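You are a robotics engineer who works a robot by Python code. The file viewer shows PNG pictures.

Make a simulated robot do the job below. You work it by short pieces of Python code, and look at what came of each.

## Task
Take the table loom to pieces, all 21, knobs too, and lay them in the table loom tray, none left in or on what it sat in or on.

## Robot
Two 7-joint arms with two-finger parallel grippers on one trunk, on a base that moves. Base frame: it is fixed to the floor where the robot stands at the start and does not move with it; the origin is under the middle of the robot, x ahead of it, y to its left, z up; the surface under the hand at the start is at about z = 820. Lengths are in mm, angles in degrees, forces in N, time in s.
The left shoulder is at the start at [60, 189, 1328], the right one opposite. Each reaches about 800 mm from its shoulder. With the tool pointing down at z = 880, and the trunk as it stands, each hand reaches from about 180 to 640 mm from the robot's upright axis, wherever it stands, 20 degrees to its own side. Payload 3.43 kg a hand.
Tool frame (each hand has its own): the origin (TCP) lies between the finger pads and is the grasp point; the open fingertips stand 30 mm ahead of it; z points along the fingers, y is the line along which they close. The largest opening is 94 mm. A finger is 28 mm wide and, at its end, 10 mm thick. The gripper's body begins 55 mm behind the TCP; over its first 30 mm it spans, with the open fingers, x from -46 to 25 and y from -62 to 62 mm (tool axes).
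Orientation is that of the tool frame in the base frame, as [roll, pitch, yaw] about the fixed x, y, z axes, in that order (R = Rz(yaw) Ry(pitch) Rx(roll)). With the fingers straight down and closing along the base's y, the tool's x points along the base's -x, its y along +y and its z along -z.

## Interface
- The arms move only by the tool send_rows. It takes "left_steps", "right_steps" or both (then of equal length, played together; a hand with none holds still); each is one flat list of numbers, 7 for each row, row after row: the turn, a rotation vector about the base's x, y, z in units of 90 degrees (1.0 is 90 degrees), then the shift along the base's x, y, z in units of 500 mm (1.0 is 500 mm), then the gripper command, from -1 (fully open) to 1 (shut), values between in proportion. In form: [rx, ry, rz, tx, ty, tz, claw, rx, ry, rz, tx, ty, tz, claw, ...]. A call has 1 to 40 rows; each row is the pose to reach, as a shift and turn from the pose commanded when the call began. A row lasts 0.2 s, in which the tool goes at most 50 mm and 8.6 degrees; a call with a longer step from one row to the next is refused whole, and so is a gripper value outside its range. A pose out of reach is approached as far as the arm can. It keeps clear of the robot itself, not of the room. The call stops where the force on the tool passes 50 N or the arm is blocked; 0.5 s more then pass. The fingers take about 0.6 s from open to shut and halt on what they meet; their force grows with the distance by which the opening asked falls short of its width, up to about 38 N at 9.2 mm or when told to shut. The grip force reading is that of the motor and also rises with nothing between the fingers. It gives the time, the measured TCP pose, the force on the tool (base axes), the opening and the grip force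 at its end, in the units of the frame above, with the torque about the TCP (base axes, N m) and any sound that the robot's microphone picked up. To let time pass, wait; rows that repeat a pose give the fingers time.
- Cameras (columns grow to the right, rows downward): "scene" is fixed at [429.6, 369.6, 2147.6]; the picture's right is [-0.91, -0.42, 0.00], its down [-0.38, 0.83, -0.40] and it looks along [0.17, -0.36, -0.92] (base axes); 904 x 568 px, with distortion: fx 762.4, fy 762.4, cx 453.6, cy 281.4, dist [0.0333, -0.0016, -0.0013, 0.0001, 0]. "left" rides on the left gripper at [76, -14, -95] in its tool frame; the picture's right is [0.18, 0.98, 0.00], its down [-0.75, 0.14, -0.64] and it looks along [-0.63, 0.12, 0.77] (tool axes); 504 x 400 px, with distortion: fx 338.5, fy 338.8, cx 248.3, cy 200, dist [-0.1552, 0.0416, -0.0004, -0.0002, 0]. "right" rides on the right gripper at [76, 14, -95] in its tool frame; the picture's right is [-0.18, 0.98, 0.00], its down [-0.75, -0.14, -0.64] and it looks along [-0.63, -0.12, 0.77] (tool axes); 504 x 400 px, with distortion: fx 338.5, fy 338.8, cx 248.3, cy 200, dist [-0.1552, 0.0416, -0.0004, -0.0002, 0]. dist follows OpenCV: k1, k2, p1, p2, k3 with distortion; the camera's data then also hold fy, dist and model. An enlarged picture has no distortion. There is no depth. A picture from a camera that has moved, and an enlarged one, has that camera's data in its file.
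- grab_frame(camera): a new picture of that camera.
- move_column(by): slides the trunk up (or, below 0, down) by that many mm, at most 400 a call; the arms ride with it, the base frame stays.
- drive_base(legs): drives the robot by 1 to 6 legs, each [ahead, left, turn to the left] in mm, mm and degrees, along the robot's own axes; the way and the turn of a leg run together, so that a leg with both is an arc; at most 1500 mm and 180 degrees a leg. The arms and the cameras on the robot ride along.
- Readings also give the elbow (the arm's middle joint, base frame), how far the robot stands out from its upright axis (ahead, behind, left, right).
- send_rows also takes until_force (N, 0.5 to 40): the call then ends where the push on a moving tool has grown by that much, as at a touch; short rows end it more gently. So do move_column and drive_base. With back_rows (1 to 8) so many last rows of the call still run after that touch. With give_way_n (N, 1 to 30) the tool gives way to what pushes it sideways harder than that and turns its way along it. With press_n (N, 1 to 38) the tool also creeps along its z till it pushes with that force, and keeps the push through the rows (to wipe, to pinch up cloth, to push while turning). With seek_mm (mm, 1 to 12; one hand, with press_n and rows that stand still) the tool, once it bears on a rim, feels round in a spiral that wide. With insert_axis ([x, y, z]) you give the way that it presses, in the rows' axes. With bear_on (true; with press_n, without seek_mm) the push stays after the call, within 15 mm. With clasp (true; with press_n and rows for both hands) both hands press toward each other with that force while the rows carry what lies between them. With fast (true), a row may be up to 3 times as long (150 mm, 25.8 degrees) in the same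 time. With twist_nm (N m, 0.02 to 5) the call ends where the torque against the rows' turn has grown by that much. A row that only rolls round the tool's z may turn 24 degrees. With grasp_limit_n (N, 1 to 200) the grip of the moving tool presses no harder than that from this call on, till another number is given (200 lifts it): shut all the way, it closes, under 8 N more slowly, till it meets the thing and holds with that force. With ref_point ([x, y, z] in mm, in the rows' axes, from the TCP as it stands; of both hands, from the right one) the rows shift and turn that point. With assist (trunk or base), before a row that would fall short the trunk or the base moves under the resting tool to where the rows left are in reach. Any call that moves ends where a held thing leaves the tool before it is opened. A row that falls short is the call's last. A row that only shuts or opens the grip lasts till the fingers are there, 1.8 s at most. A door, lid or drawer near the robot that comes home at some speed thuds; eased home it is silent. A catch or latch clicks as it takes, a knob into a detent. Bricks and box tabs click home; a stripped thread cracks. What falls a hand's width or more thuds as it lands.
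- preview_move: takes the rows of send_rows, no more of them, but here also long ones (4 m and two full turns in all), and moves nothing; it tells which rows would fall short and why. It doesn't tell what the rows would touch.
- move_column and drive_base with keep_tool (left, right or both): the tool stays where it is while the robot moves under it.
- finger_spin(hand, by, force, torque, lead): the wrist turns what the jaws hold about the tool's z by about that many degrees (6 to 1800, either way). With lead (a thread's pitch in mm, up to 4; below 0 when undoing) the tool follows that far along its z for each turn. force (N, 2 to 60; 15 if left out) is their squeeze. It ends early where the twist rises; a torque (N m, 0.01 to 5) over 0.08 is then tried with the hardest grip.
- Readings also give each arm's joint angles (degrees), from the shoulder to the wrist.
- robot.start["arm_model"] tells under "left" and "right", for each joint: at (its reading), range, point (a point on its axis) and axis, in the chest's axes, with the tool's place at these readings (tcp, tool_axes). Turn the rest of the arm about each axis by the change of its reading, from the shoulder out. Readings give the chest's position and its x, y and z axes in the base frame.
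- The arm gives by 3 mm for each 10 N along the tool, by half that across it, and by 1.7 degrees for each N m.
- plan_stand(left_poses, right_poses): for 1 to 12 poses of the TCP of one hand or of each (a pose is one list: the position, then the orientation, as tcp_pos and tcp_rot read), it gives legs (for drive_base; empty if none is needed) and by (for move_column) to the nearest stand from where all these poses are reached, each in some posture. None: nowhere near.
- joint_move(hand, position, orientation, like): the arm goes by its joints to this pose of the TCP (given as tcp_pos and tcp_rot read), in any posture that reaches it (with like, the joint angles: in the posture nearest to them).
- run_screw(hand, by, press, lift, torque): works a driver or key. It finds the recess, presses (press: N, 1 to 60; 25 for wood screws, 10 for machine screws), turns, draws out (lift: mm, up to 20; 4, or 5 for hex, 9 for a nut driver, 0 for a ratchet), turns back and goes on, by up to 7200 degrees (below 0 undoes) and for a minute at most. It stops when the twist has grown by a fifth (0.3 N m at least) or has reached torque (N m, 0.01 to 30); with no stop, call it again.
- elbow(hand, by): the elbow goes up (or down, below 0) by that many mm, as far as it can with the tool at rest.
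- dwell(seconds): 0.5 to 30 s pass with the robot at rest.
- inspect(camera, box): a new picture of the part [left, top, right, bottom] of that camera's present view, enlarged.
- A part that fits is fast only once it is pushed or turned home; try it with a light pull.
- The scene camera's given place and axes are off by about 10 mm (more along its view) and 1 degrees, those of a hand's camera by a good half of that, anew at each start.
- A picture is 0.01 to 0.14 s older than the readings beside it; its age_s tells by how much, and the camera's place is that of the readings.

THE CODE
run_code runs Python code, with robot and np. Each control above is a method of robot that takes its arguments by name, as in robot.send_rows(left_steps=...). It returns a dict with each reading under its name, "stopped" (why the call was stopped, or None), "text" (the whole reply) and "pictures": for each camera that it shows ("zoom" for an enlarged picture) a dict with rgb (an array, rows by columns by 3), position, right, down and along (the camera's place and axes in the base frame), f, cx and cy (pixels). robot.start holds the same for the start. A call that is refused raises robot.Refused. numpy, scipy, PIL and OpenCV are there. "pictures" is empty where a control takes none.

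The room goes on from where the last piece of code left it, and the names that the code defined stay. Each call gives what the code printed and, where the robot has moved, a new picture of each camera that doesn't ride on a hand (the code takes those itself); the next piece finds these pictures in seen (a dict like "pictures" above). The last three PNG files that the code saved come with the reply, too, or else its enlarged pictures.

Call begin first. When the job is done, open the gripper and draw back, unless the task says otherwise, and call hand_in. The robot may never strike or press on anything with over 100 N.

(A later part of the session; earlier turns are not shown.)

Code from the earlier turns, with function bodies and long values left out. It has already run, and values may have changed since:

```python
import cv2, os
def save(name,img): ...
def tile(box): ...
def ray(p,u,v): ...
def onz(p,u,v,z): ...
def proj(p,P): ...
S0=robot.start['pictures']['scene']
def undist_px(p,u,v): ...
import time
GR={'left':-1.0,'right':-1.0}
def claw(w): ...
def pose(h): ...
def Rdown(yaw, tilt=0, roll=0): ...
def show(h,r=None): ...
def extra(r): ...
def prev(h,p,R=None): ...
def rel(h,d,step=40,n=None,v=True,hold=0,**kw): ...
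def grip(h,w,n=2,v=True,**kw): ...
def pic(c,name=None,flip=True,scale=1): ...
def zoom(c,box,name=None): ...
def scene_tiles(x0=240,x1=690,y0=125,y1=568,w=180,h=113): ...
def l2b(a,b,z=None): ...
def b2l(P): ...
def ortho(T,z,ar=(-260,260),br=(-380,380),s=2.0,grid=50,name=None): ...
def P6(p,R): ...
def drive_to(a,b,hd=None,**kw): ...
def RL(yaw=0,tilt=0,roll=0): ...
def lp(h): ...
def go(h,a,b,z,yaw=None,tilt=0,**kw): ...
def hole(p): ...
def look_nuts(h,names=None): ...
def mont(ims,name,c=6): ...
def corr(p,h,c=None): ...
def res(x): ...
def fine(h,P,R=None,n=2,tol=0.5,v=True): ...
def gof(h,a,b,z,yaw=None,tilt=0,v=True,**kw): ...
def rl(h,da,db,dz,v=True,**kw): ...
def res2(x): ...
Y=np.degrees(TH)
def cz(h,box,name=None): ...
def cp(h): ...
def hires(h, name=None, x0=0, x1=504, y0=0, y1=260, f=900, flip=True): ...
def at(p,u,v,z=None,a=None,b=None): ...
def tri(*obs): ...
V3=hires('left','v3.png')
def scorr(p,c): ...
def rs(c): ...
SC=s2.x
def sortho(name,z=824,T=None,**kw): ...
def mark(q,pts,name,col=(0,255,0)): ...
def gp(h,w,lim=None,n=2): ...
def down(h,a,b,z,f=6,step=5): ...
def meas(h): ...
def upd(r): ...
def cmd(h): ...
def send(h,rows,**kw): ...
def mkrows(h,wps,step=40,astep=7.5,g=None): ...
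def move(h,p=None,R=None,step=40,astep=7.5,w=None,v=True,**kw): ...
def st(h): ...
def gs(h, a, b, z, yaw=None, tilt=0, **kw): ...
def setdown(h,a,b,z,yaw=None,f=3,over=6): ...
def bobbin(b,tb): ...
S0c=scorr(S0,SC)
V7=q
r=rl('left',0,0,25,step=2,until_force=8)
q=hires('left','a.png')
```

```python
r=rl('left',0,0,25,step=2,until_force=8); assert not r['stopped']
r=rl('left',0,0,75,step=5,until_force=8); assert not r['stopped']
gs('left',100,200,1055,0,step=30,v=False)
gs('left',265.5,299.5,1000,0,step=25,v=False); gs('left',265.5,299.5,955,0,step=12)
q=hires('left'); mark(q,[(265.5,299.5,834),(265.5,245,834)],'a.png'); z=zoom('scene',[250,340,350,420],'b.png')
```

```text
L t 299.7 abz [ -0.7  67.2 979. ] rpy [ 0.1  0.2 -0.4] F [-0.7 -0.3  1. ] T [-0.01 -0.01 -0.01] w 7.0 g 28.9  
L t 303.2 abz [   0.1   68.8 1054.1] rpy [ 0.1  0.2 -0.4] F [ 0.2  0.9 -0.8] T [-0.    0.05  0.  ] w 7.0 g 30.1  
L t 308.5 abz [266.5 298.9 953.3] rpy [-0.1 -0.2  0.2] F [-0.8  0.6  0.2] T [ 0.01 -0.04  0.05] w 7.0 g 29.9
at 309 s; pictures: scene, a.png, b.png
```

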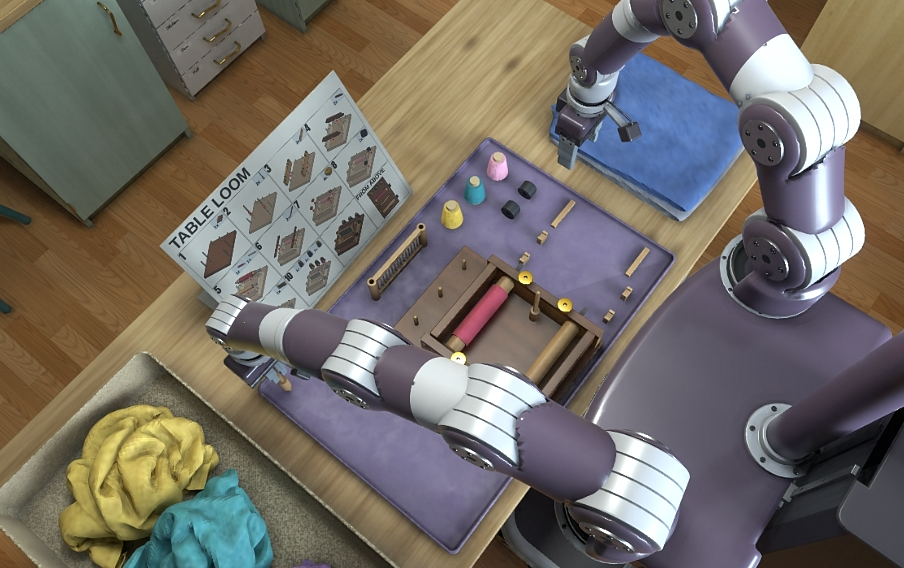

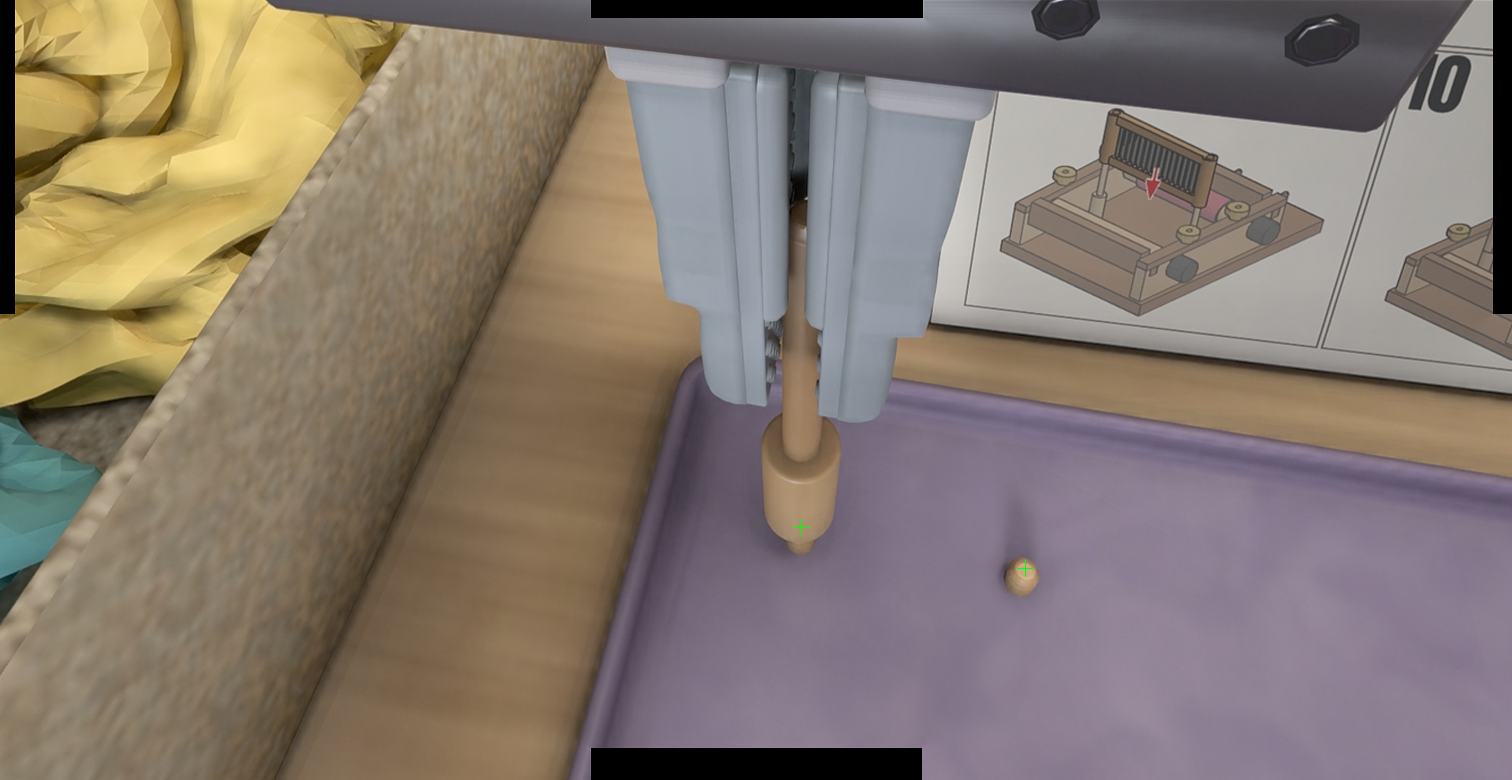

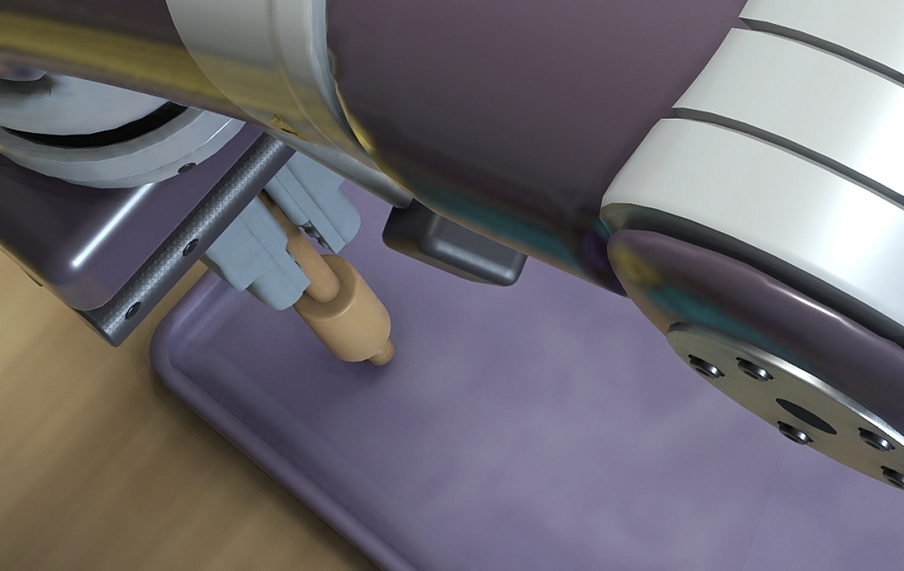

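```python
r=move('left',l2b(265.5,299.7,928),RL(0),step=1,until_force=4)
q=hires('left','a.png')
```

```text
L t 314.1 abz [266.5 300.1 933.9] rpy [-0.2 -0.1  0.2] F [-0.3 -0.5  1.5] T [-0.04 -0.   -0.01] w 7.0 g 29.5 stopped in row 25 (left hand): the force on the tool changed by as much as was asked; the commanded pose now l
at 314 s; pictures: scene, a.png
```

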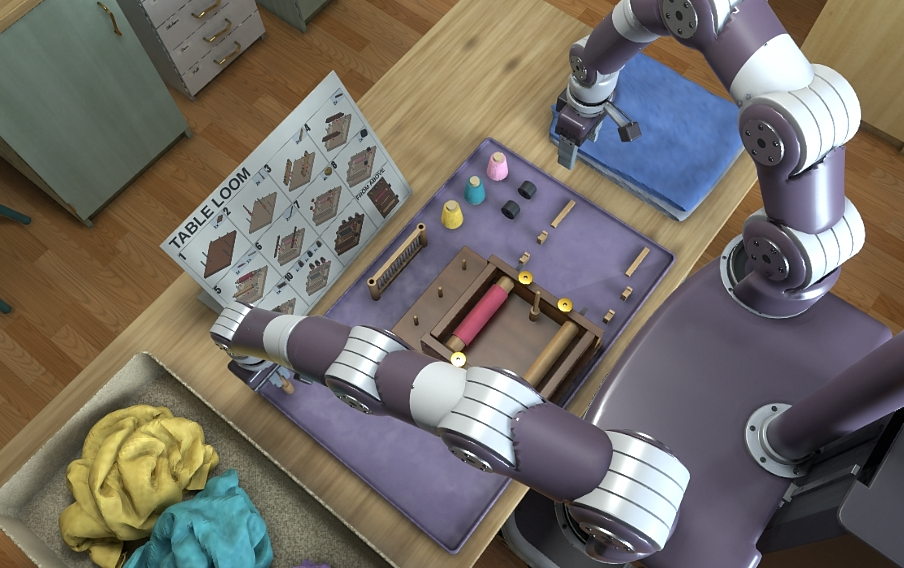

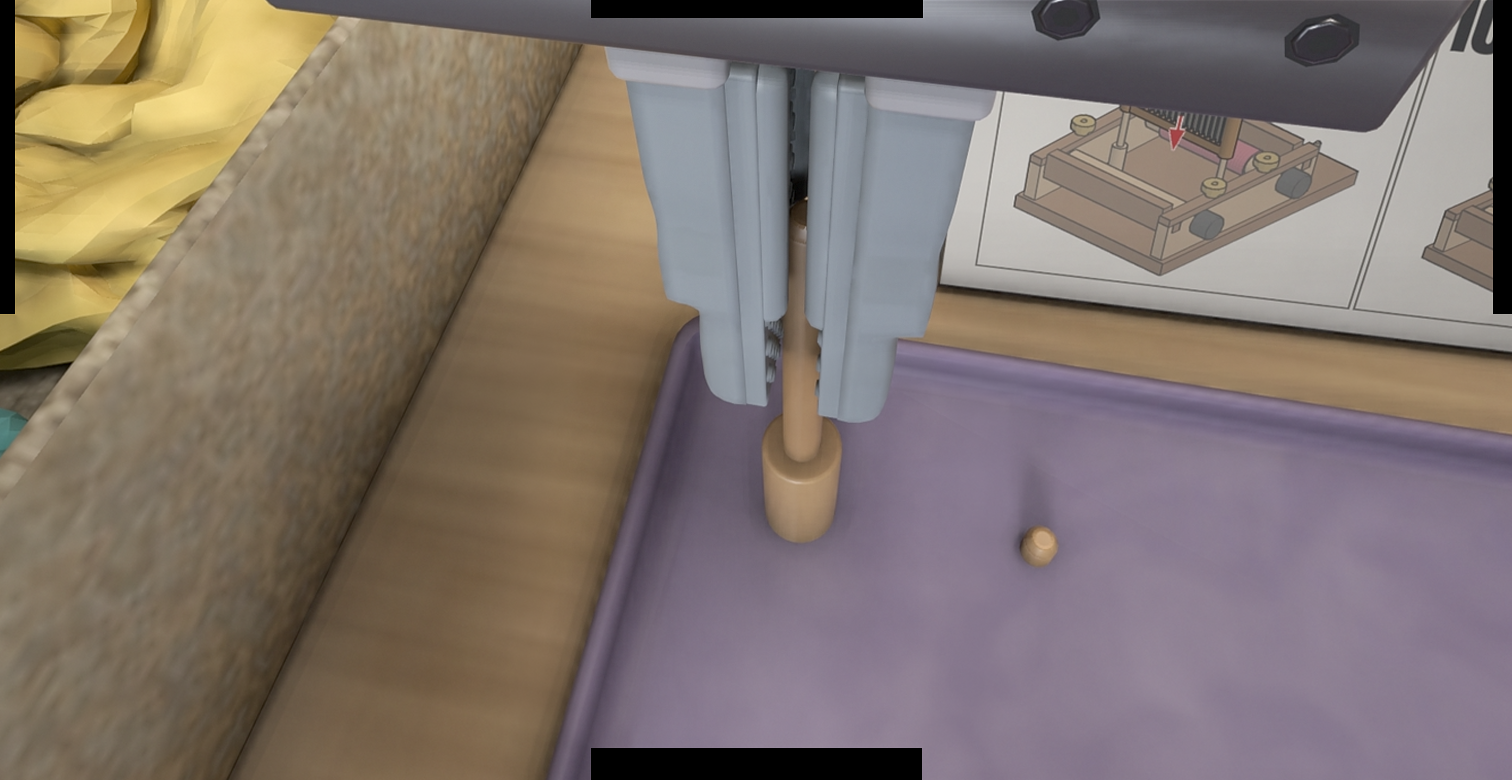

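```python
gp('left',32); rl('left',0,0,65,step=10)
gs('left',120,180,1040,0,v=False); gs('left',0,-70,1040,0,w=36,v=False); gs('left',0,-70,1005,0,step=20)
q=hires('left'); mark(q,[(0,-70,959),(0,-70,880),(0,-70,844),(42,-95,921.3)],'b.png')
```

```text
L t 314.8 abz [263.6 300.5 933.1] rpy [-0.2 -0.1  0.2] F [-0.1 -0.1  0.3] T [ 0.04 -0.02 -0.02] w 31.8 g 0.1  
L t 316.6 abz [265.6 300.3 997.9] rpy [-0.3 -0.2  0.2] F [-0.5  0.3  0. ] T [-0.04  0.02  0.01] w 31.8 g 0.0  
L t 321.0 abz [  -0.1  -70.4 1004.2] rpy [ 0.1  0.1 -0.3] F [ 0.7  0.2 -0.9] T [ 0.02 -0.04  0.01] w 36.0 g 0.1
at 321 s; pictures: scene, b.png
```

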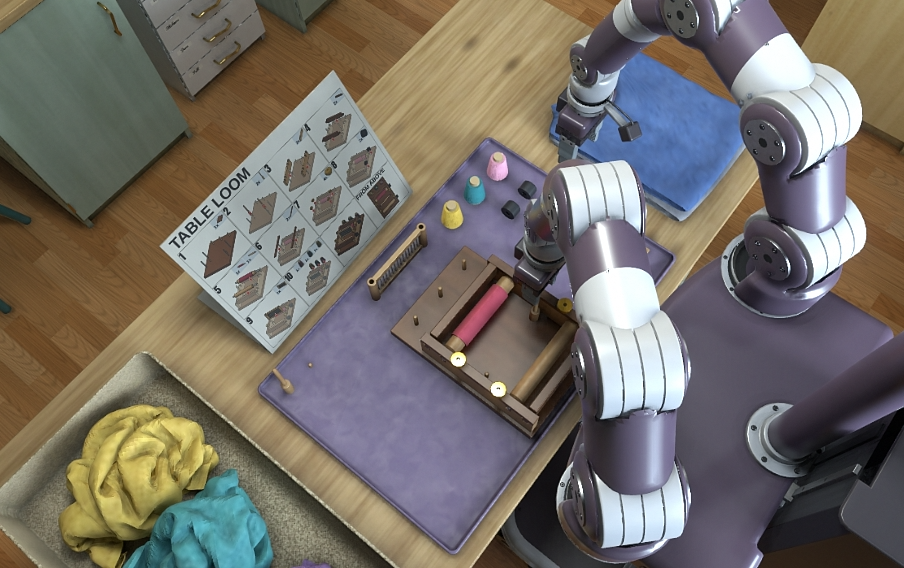

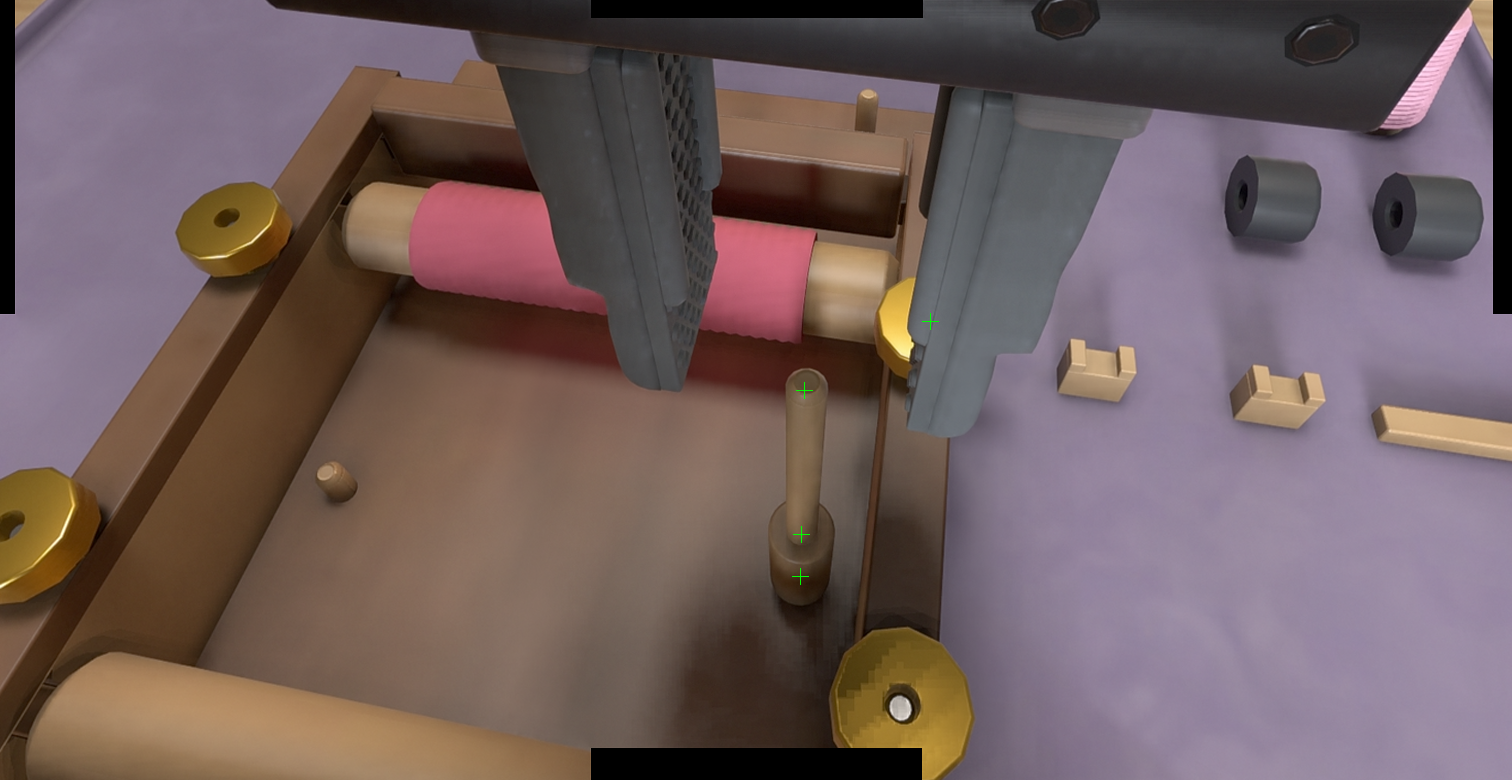

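```python
r=move('left',l2b(0.3,-70,954),RL(0),step=5,until_force=5); assert not r['stopped']
gp('left',0,20)
r=rl('left',0,0,12,step=1,until_force=9)
r=rl('left',0,0,20,step=2,until_force=8); assert not r['stopped']
r=rl('left',0,0,1058-lp('left')[2],step=5,until_force=8); assert not r['stopped'] and r['left_gripper_width']>5
gs('left',100,160,1058,0,step=30,v=False)
gs('left',265.3,245,1000,0,step=25,v=False); gs('left',265.3,245,955,0,step=12)
q=hires('left','a.png'); z=zoom('scene',[260,320,360,400],'b.png')
```

```text
L t 324.2 abz [ -1.4 -70.2 955.1] rpy [0.  0.2 0.3] F [-0.5 -0.5 -0.1] T [-0.02 -0.03  0.  ] w 36.0 g 0.1  
L t 326.0 abz [ -1.3 -70.4 956. ] rpy [-0.1  0.   0.3] F [-0.1 -0.6  0.7] T [-0.03 -0.06  0.  ] w 7.0 g 28.7  
L t 327.8 abz [ -1.5 -70.4 956. ] rpy [-0.1 -0.1  0.3] F [ 0.2 -3.6 -0.1] T [-0.1  -0.04 -0.03] w 7.0 g 28.9 stopped in row 7 (left hand): the force on the tool changed by as much as was asked; the commanded pose now li 
L t 329.0 abz [ -1.4 -70.1 955.9] rpy [-0.2 -0.   0.3] F [ 0.  -3.8  0.7] T [-0.13 -0.    0.02] w 7.0 g 29.0 stopped in row 3 (left hand): the force on the tool changed by as much as was asked; the commanded pose now li 
Traceback (most recent call last):
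  File "code43", line 4, in <module>
    r=rl('left',0,0,20,step=2,until_force=8); assert not r['stopped']
                                                     ^^^^^^^^^^^^^^^^
AssertionError
at 329 s; pictures: scene
```

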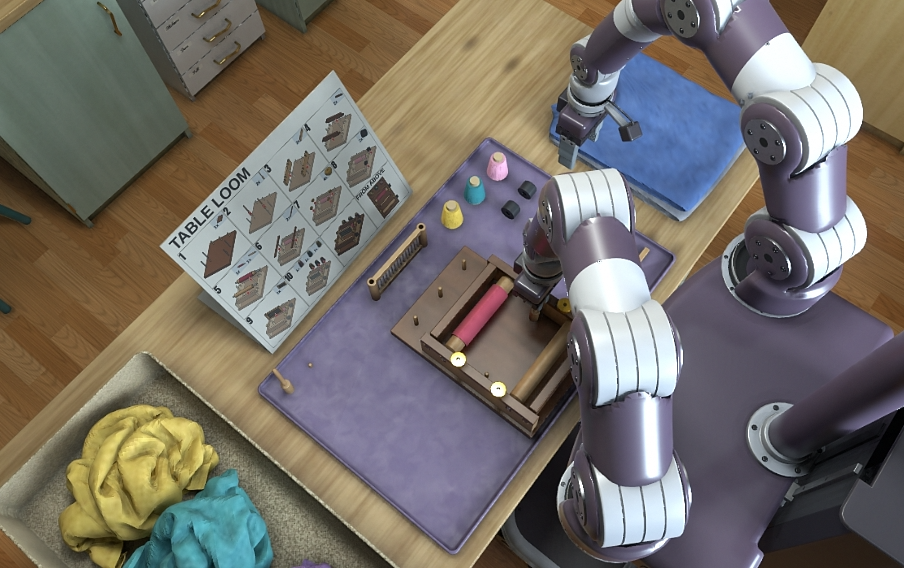

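```python
rl('left',0,-0.7,0,n=1,hold=2)
for i in range(5):
    r=rl('left',0,0,1,n=1,hold=2)
    if 'heard' in r: break
z=zoom('scene',[380,230,620,450],'b.png')
```

```text
L t 329.8 abz [ -1.3 -70.  955.9] rpy [-0.4  0.2  0.3] F [-0.7 -4.3 -0. ] T [-0.11  0.02 -0.04] w 7.0 g 28.7  
L t 330.5 abz [ -1.4 -69.9 955.9] rpy [-0.4  0.2  0.3] F [-0.8 -4.3 -2.7] T [-0.14  0.05 -0.02] w 7.0 g 28.9  
L t 331.2 abz [ -1.4 -70.2 955.9] rpy [-0.3  0.1  0.3] F [-0.3 -2.8 -5.7] T [-0.02 -0.01  0.02] w 7.0 g 29.0  
L t 331.9 abz [ -1.4 -70.2 956. ] rpy [-0.1  0.   0.2] F [ 0.3 -2.6 -8.9] T [-0.02 -0.   -0.01] w 7.0 g 28.8  
L t 332.7 abz [ -0.5 -70.3 959. ] rpy [-0.2  0.   0.2] F [ 0.2  0.3 -0.2] T [ 0.    0.   -0.04] w 7.0 g 28.5  {'heard': 'pop'}
at 333 s; pictures: scene, b.png
```

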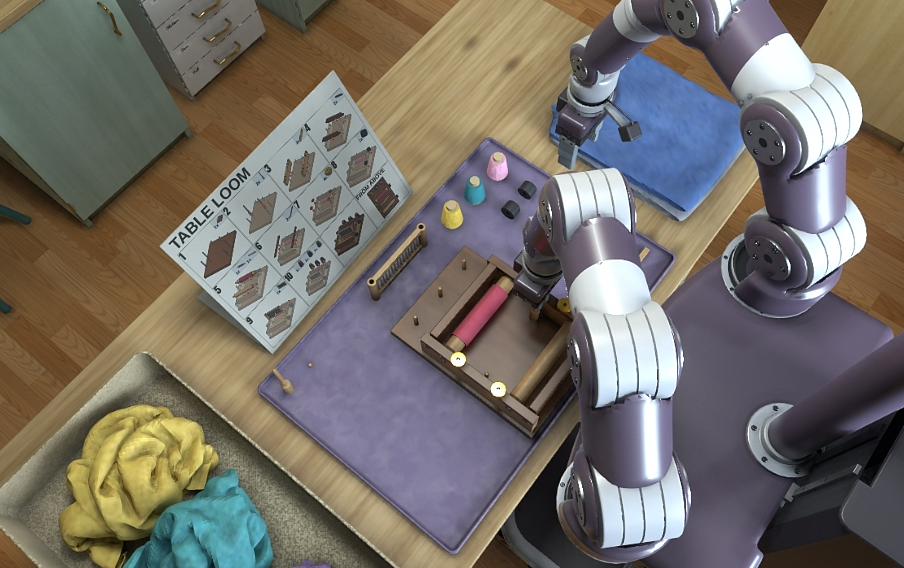

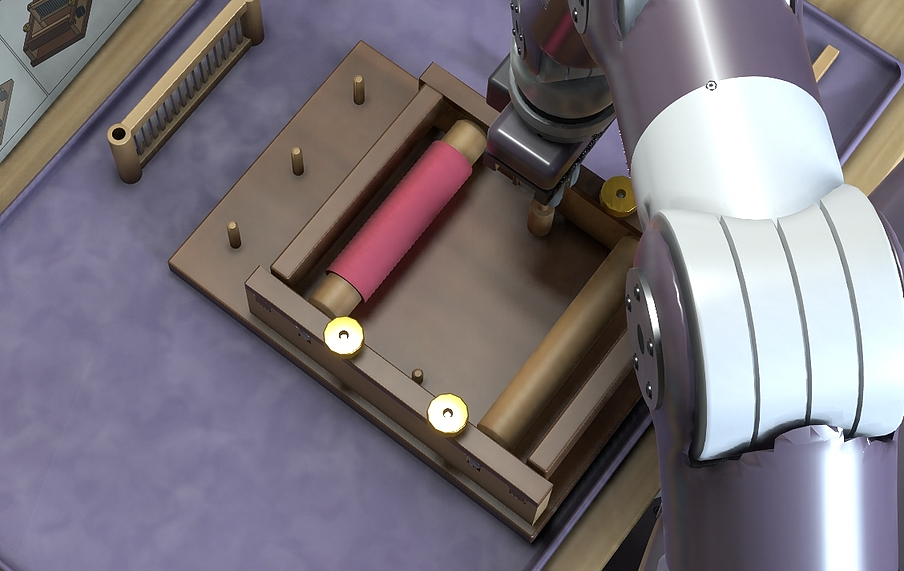

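```python
r=rl('left',0,0,20,step=2,until_force=8); assert not r['stopped']
r=rl('left',0,0,1058-lp('left')[2],step=5,until_force=8); assert not r['stopped'] and r['left_gripper_width']>5
gs('left',100,160,1058,0,step=30,v=False)
gs('left',264.5,245,1000,0,step=25,v=False); gs('left',264.5,245,955,0,step=12)
q=hires('left','a.png'); z=zoom('scene',[260,320,360,400],'b.png')
```

```text
L t 335.1 abz [ -2.  -68.6 980.1] rpy [-0.2  0.   0.2] F [ 0.7 -0.4 -1.7] T [ 0.01 -0.01  0.01] w 7.0 g 29.0  
L t 338.7 abz [  -1.   -69.4 1057.8] rpy [-0.2  0.   0.2] F [ 0.5 -0.7  0.2] T [ 0.01  0.04 -0.03] w 7.0 g 29.0  
L t 345.0 abz [264.1 244.6 955.8] rpy [ 0.1  0.2 -0.4] F [ 0.  -0.5 -0.1] T [-0.02 -0.01 -0.02] w 7.0 g 28.9
at 345 s; pictures: scene, a.png, b.png
```

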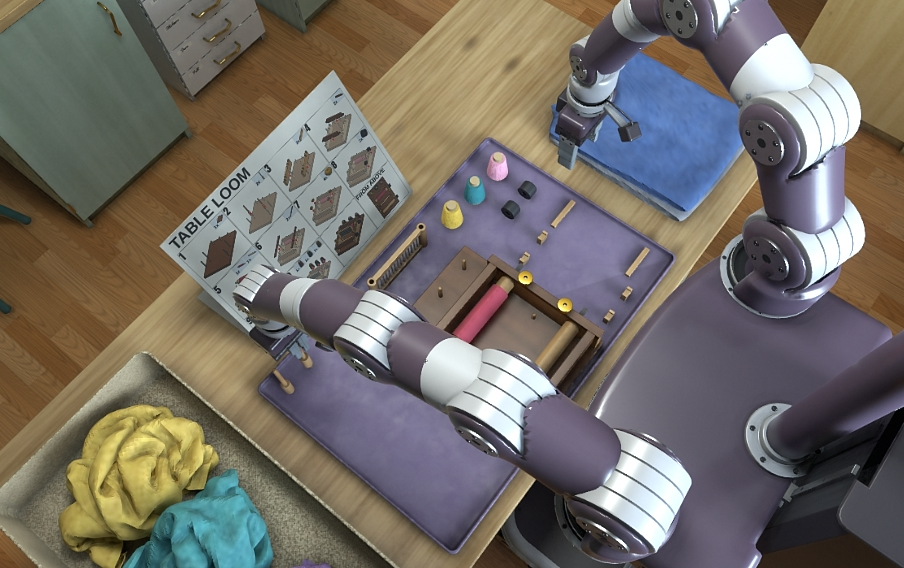

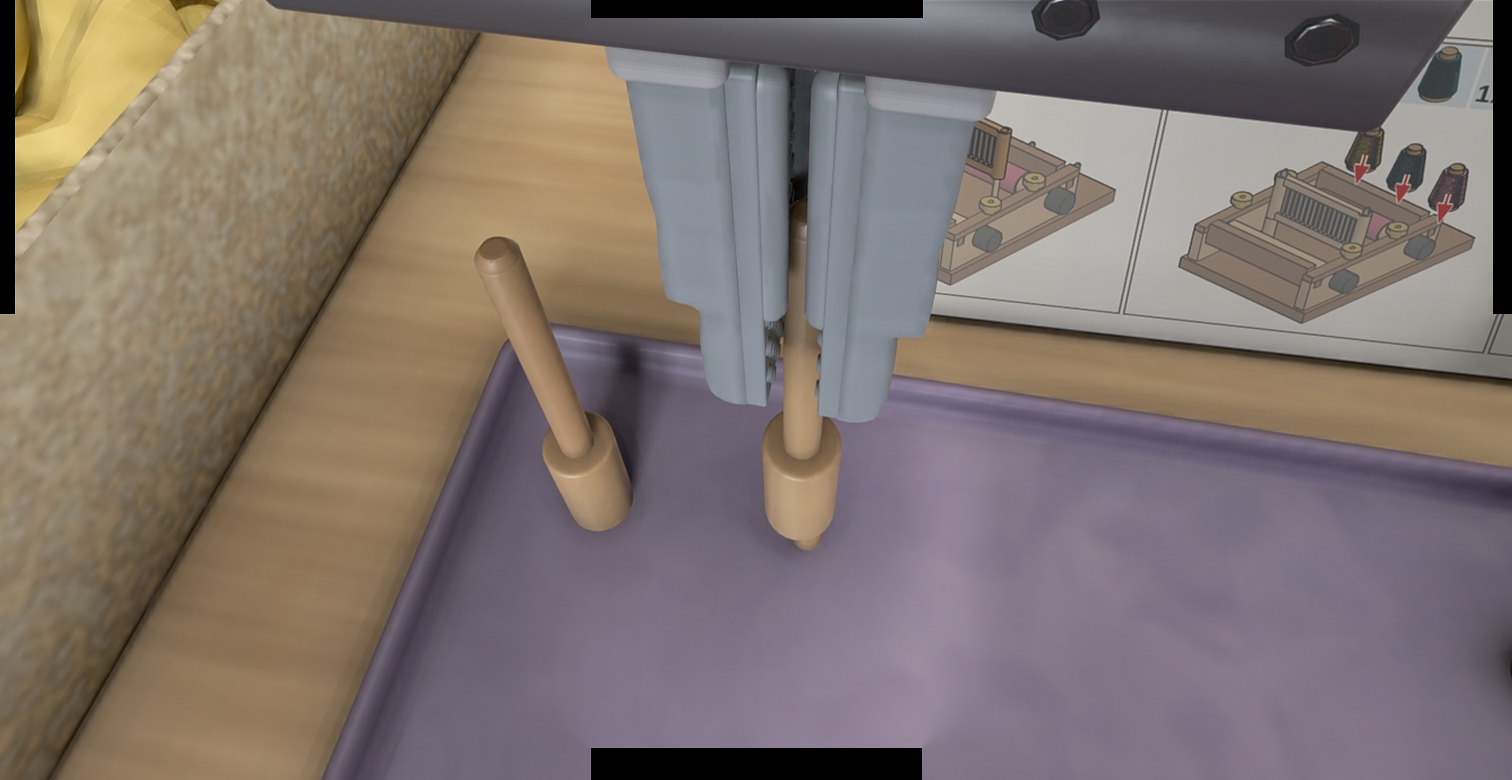

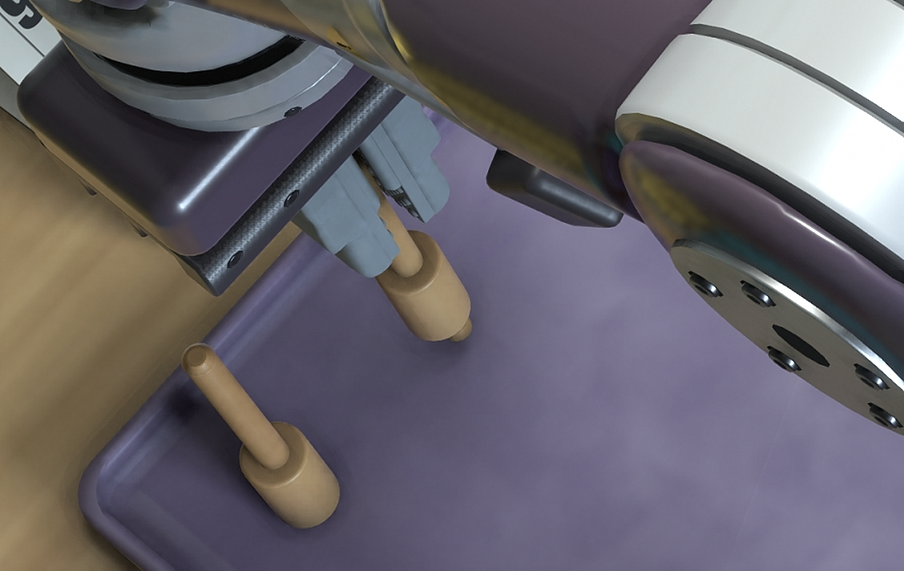

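```python
rl('left',0,-1.8,-4,n=2,hold=1)
r=rl('left',0,0,-23,step=1,until_force=4)
q=hires('left','a.png')
```

```text
L t 345.7 abz [263.7 243.4 952.2] rpy [ 0.1  0.2 -0.4] F [ 0.1 -0.4 -0.7] T [0.   0.   0.01] w 7.0 g 29.3  
L t 350.1 abz [264.9 242.8 935.4] rpy [ 0.1  0.2 -0.4] F [ 0.   0.  -0.6] T [ 0.02 -0.06 -0.01] w 7.0 g 28.4 stopped in row 19 (left hand): the force on the tool changed by as much as was asked; the commanded pose now l
at 350 s; pictures: scene, a.png
```

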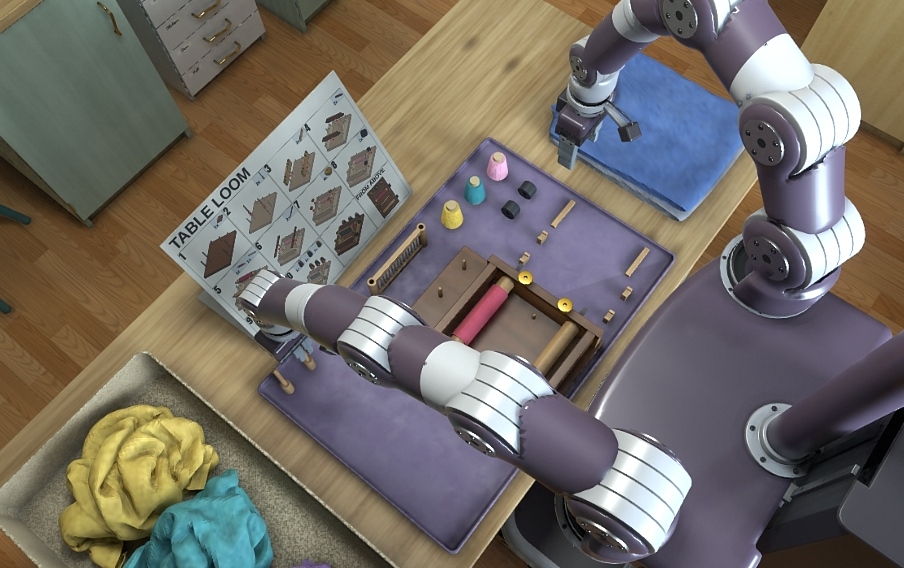

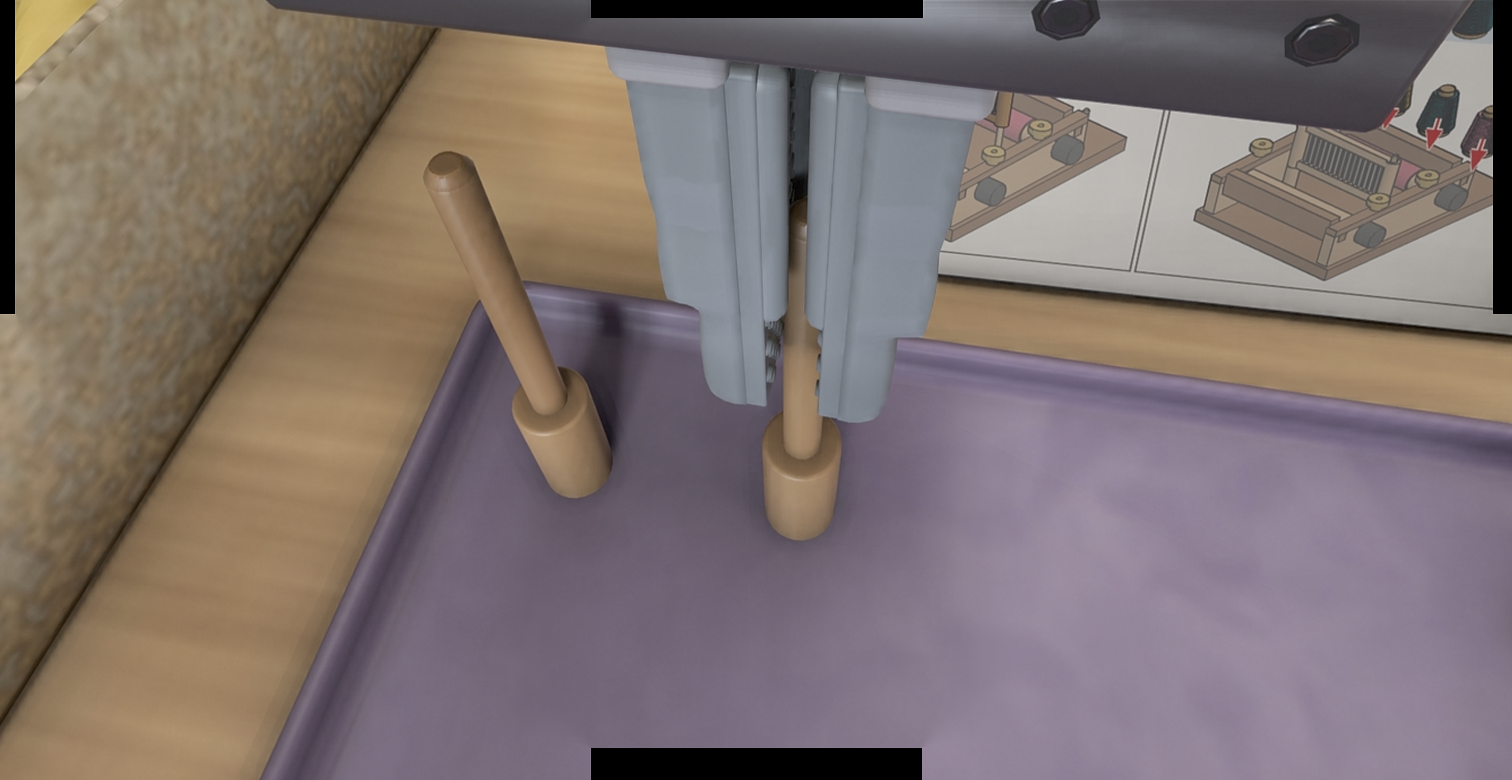

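```python
gp('left',32); rl('left',0,0,65,step=10)
gs('left',120,200,1030,0,v=False)
r=drive_to(-410,0,Y)
gs('left',42,95,1000,0,w=44,v=False); gs('left',42,95,970,0,step=15)
def nutpos(h,P):
    p0=cp(h); u,v=proj(p0,l2b(*P))[0]; s=338/np.linalg.norm(l2b(*P)-p0['position'])*22
    p=cz(h,[max(0,u-1.25*s),max(0,v-s),u+1.25*s,v+s]); e=hole(p); im=p['rgb'].copy()
    if e is None: save('n.png',im); return None
    cv2.ellipse(im,e,(0,255,0),1); save('n.png',im)
    return at(p,*e[0],z=P[2])
print(nutpos('left',(42,95,921.3)))
```

```text
L t 350.8 abz [264.4 243.  935. ] rpy [0.  0.1 0.2] F [-0.2  0.1  0. ] T [-0.01 -0.   -0.02] w 32.1 g 0.0  
L t 352.6 abz [ 264.   242.3 1000. ] rpy [0.  0.1 0.2] F [-0.8 -0.3 -0.2] T [-0.    0.02  0.04] w 32.1 g 0.1  
None [151.5, 23.2, -14.3] [-410.    -0.2]
L t 357.6 abz [ 42.2  94.7 969.4] rpy [ 0.   0.1 -0. ] F [0. 0. 0.] T [ 0.02  0.01 -0.03] w 44.0 g 0.1  
None
at 358 s; pictures: scene, n.png
```

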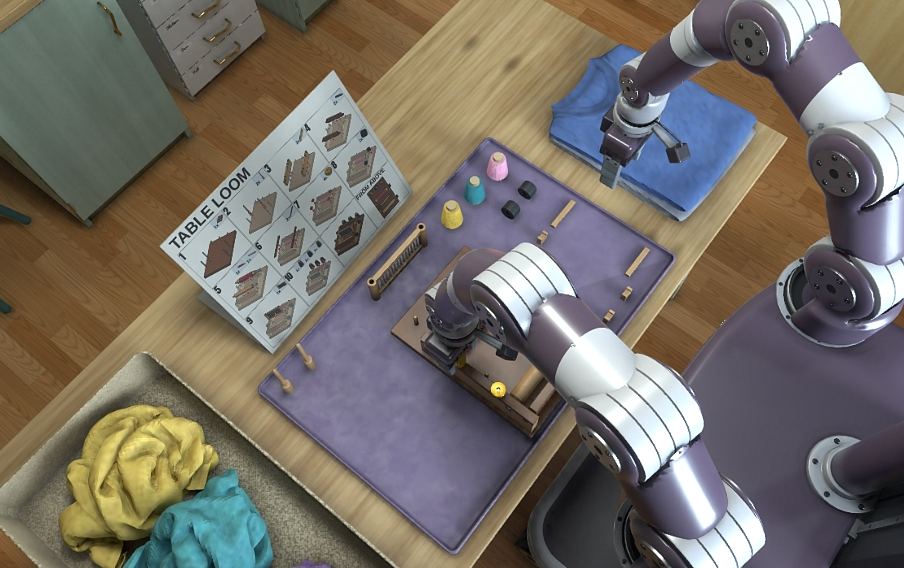

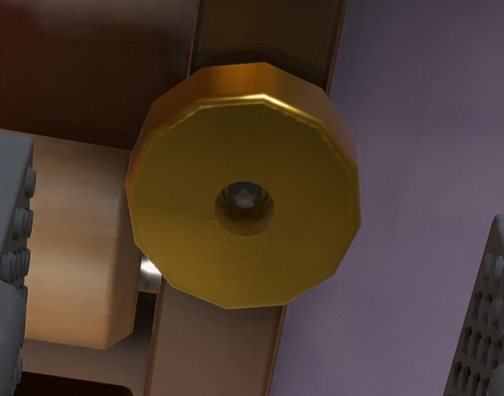

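```python
r=move('left',l2b(42.3,94.6,939),RL(0),step=3,until_force=5); assert not r['stopped']
gp('left',0,15)
r=upd(robot.finger_spin(hand='left',by=-720,force=20,lead=-1.0)); print(r['text'])
q=hires('left','a.png')
```

```text
L t 360.2 abz [ 43.8  95.7 938.8] rpy [ 0.   0.1 -0. ] F [-0.2  0.4  0.3] T [-0.02 -0.03  0.02] w 44.0 g 0.0  
L t 362.0 abz [ 44.5  93.9 937.8] rpy [-0.4 -0.2  0.1] F [ 0.  -1.3  0.1] T [-0.03 -0.04  0.05] w 26.0 g 14.5  
time_s: 423.7
left_tcp_pos: [613.1, 4.6, 941.0]
left_tcp_rot: [-179.5, 0.3, 165.7]
left_contact_force: [0.0, -0.5, -0.1]
left_mean force: [-0.34, 0.2, -0.12]
left_torque: [-0.03, 0.01, 0.02]
left_gripper_width: 41.0
left_grasp_force: 0.0
left_joint angles: [-12.7, 49.5, 36.4, 75.7, 1.2, 17.8, 11.6]
left_elbow: [505.3, 63.9, 1395.2]
right_tcp_pos: [484.3, -379.9, 1059.5]
right_tcp_rot: [179.7, -0.3, 166.0]
right_contact_force: [-0.4, -0.1, 0.4]
right_mean force: [-0.26, -0.18, 0.04]
right_torque: [-0.01, 0.0, 0.02]
right_gripper_width: 59.9
right_grasp_force: 0.0
right_joint angles: [18.0, 30.7, 30.0, 94.8, 0.4, 24.7, -18.7]
right_elbow: [358.9, -302.6, 1498.0]
trunk travel left (down, up): [-886.0, 104.0]
robot x, y, heading: [151.8, 23.2, -14.3]
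stands out: [499.0, 264.0, 266.0, 355.0]
chest position: [152.4, 19.6, 1312.9]
chest axes: [[0.9689, -0.2473, -0.0021], [0.2473, 0.9689, 0.0007], [0.0018, -0.0012, 1.0]]
fingers rolled: -720.0
strokes: 7
at 424 s; pictures: scene, a.png
```

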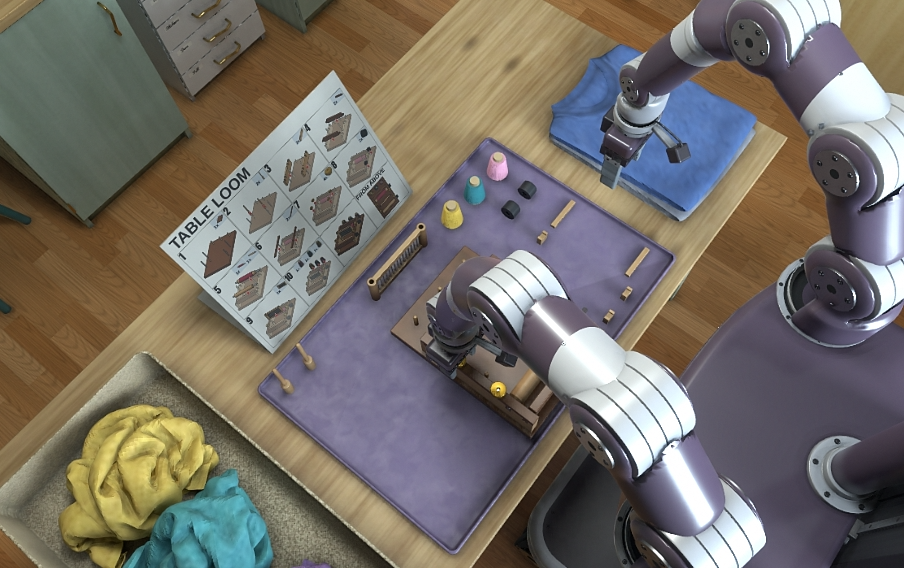

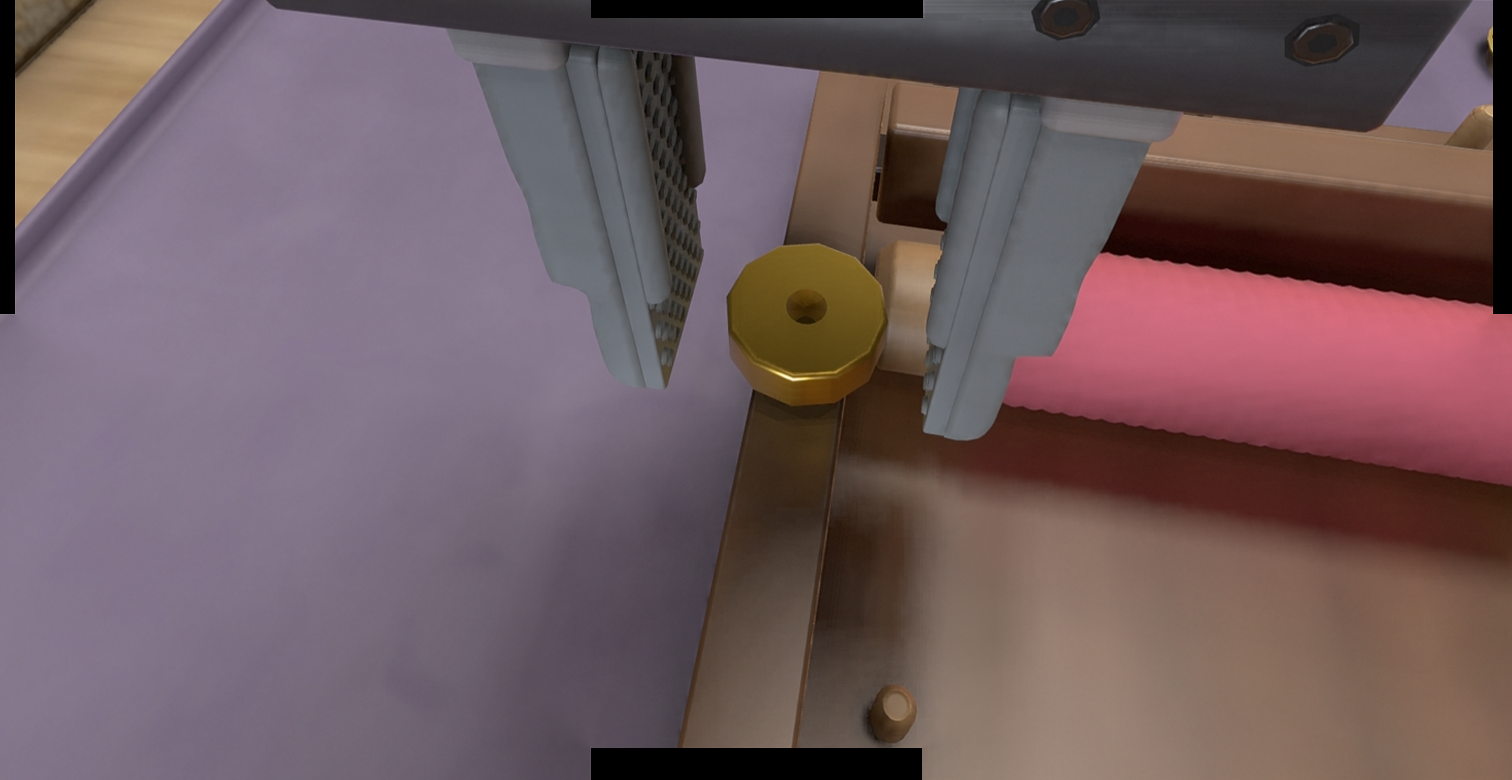

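```python
print(at(q,806,306,a=42.3),at(q,806,306,z=923.3)); st('left')
z=zoom('right',[300,0,504,240]);
t0=time.time()
r=upd(robot.finger_spin(hand='left',by=-1080,force=20,lead=-1.0)); print(extra(r),r['stopped']); st('left'); print(time.time()-t0)
q=hires('left','a.png')
```

```text
[ 42.3  95.5 924.9] [ 43.3  95.6 923.3]
L t 423.7 abz [ 42.3  94.  941. ] rpy [-0.6 -0.2 -0.2] F [-0.4  0.1 -0.1] T [-0.03  0.    0.02] w 41.0 g 0.0  {'fingers rolled': -720.0, 'strokes': 7}
{'fingers rolled': -860.0, 'strokes': 6} it has come off its thread and is still held
L t 480.4 abz [ 40.7  94.8 948.7] rpy [ -0.3  -0.3 140.2] F [-0.6  0.4 -0.6] T [-0.04  0.03 -0.04] w 25.8 g 18.6 it has come off its thread and is still held {'fingers rolled': -860.0, 'strokes': 6}
144.26876306533813
at 480 s; pictures: scene, a.png
```

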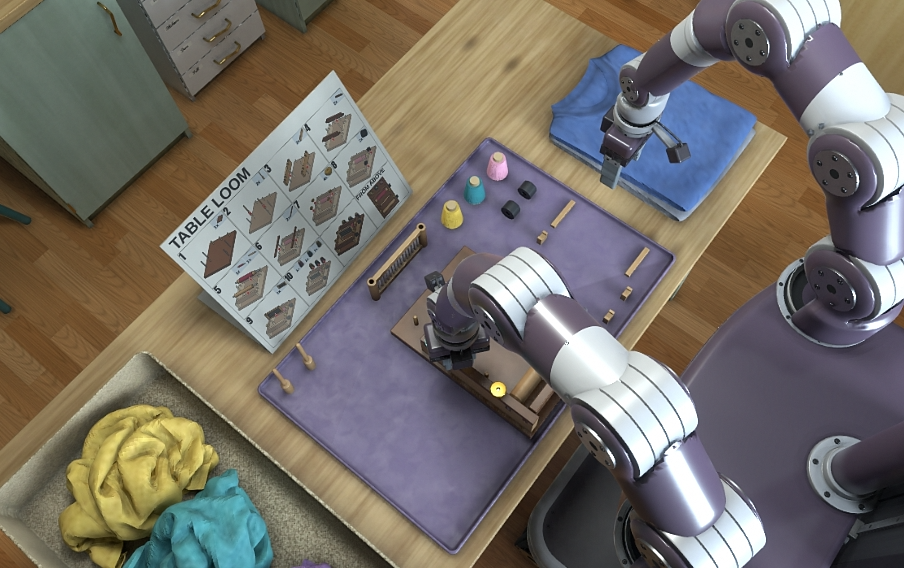

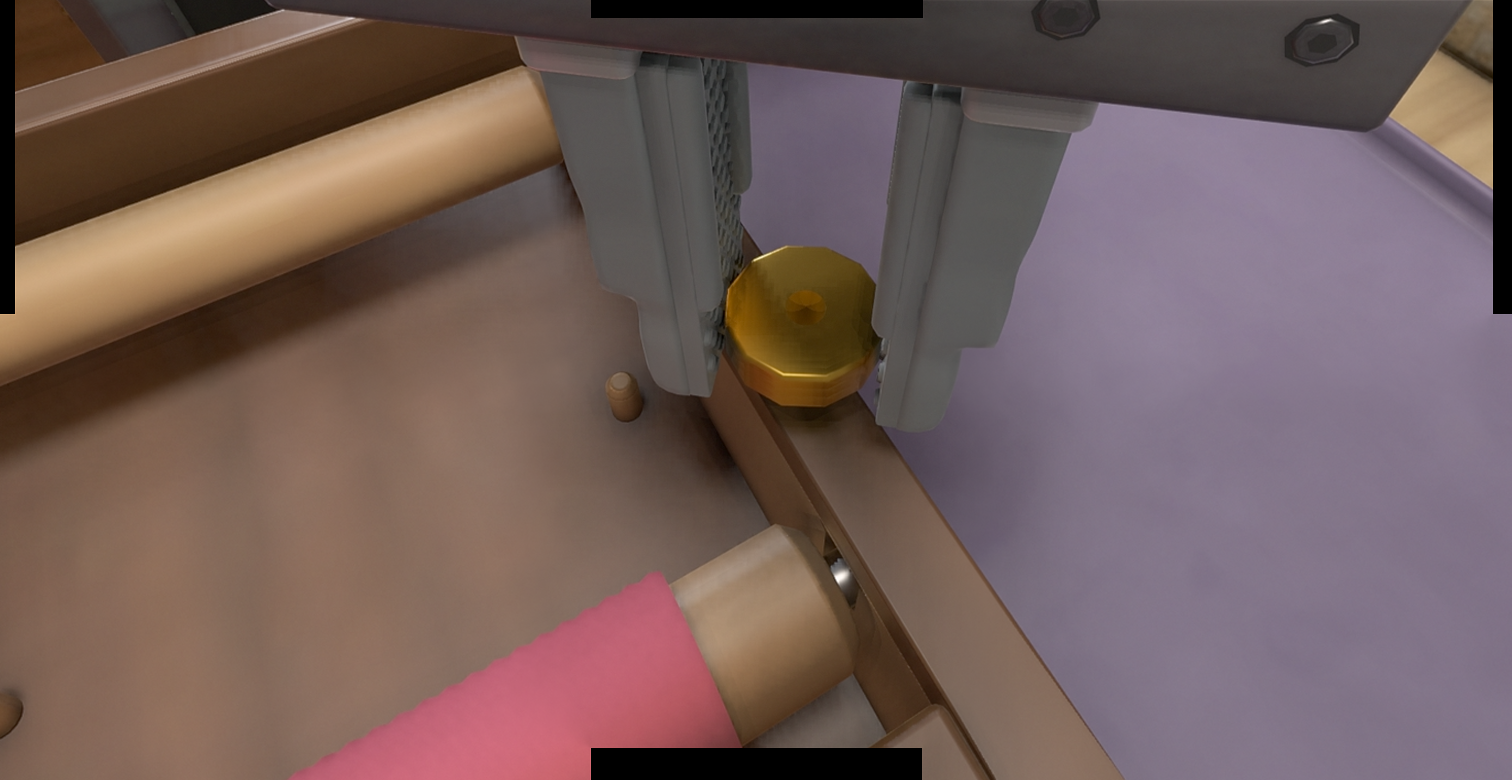

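```python
GR['left']=1.0
r=rl('left',0,0,12,step=1.5,until_force=5); assert not r['stopped']
rl('left',0,0,20,step=10,v=False)
gs('left',42,110,985,70,v=False); gs('left',180,295,960,0,step=30)
r=setdown('left',180,295,857,0,over=4)
q=hires('left','a.png')
```

```text
L t 482.5 abz [ 40.7  94.1 960.2] rpy [ -0.2  -0.4 140.2] F [-0.7  0.  -0.5] T [-0.01 -0.   -0.02] w 26.0 g 15.9  
L t 488.5 abz [182.1 294.7 959.1] rpy [-0.2 -0.   0.2] F [ 0.8  0.2 -0.6] T [ 0.03 -0.01 -0.06] w 26.0 g 15.5  
L t 491.7 abz [179.3 293.2 860.4] rpy [-0.  -0.1 -0.2] F [ 1.5 -0.2  1. ] T [-0.01 -0.05 -0.02] w 26.0 g 15.4  {'left hand out of reach, approached as far as the arm can': 'row 8 (row 8: joint 6 at its end (1 is at the shoulder); short by 3.0 mm and 0.0 degrees)'}
at 492 s; pictures: scene, a.png
```

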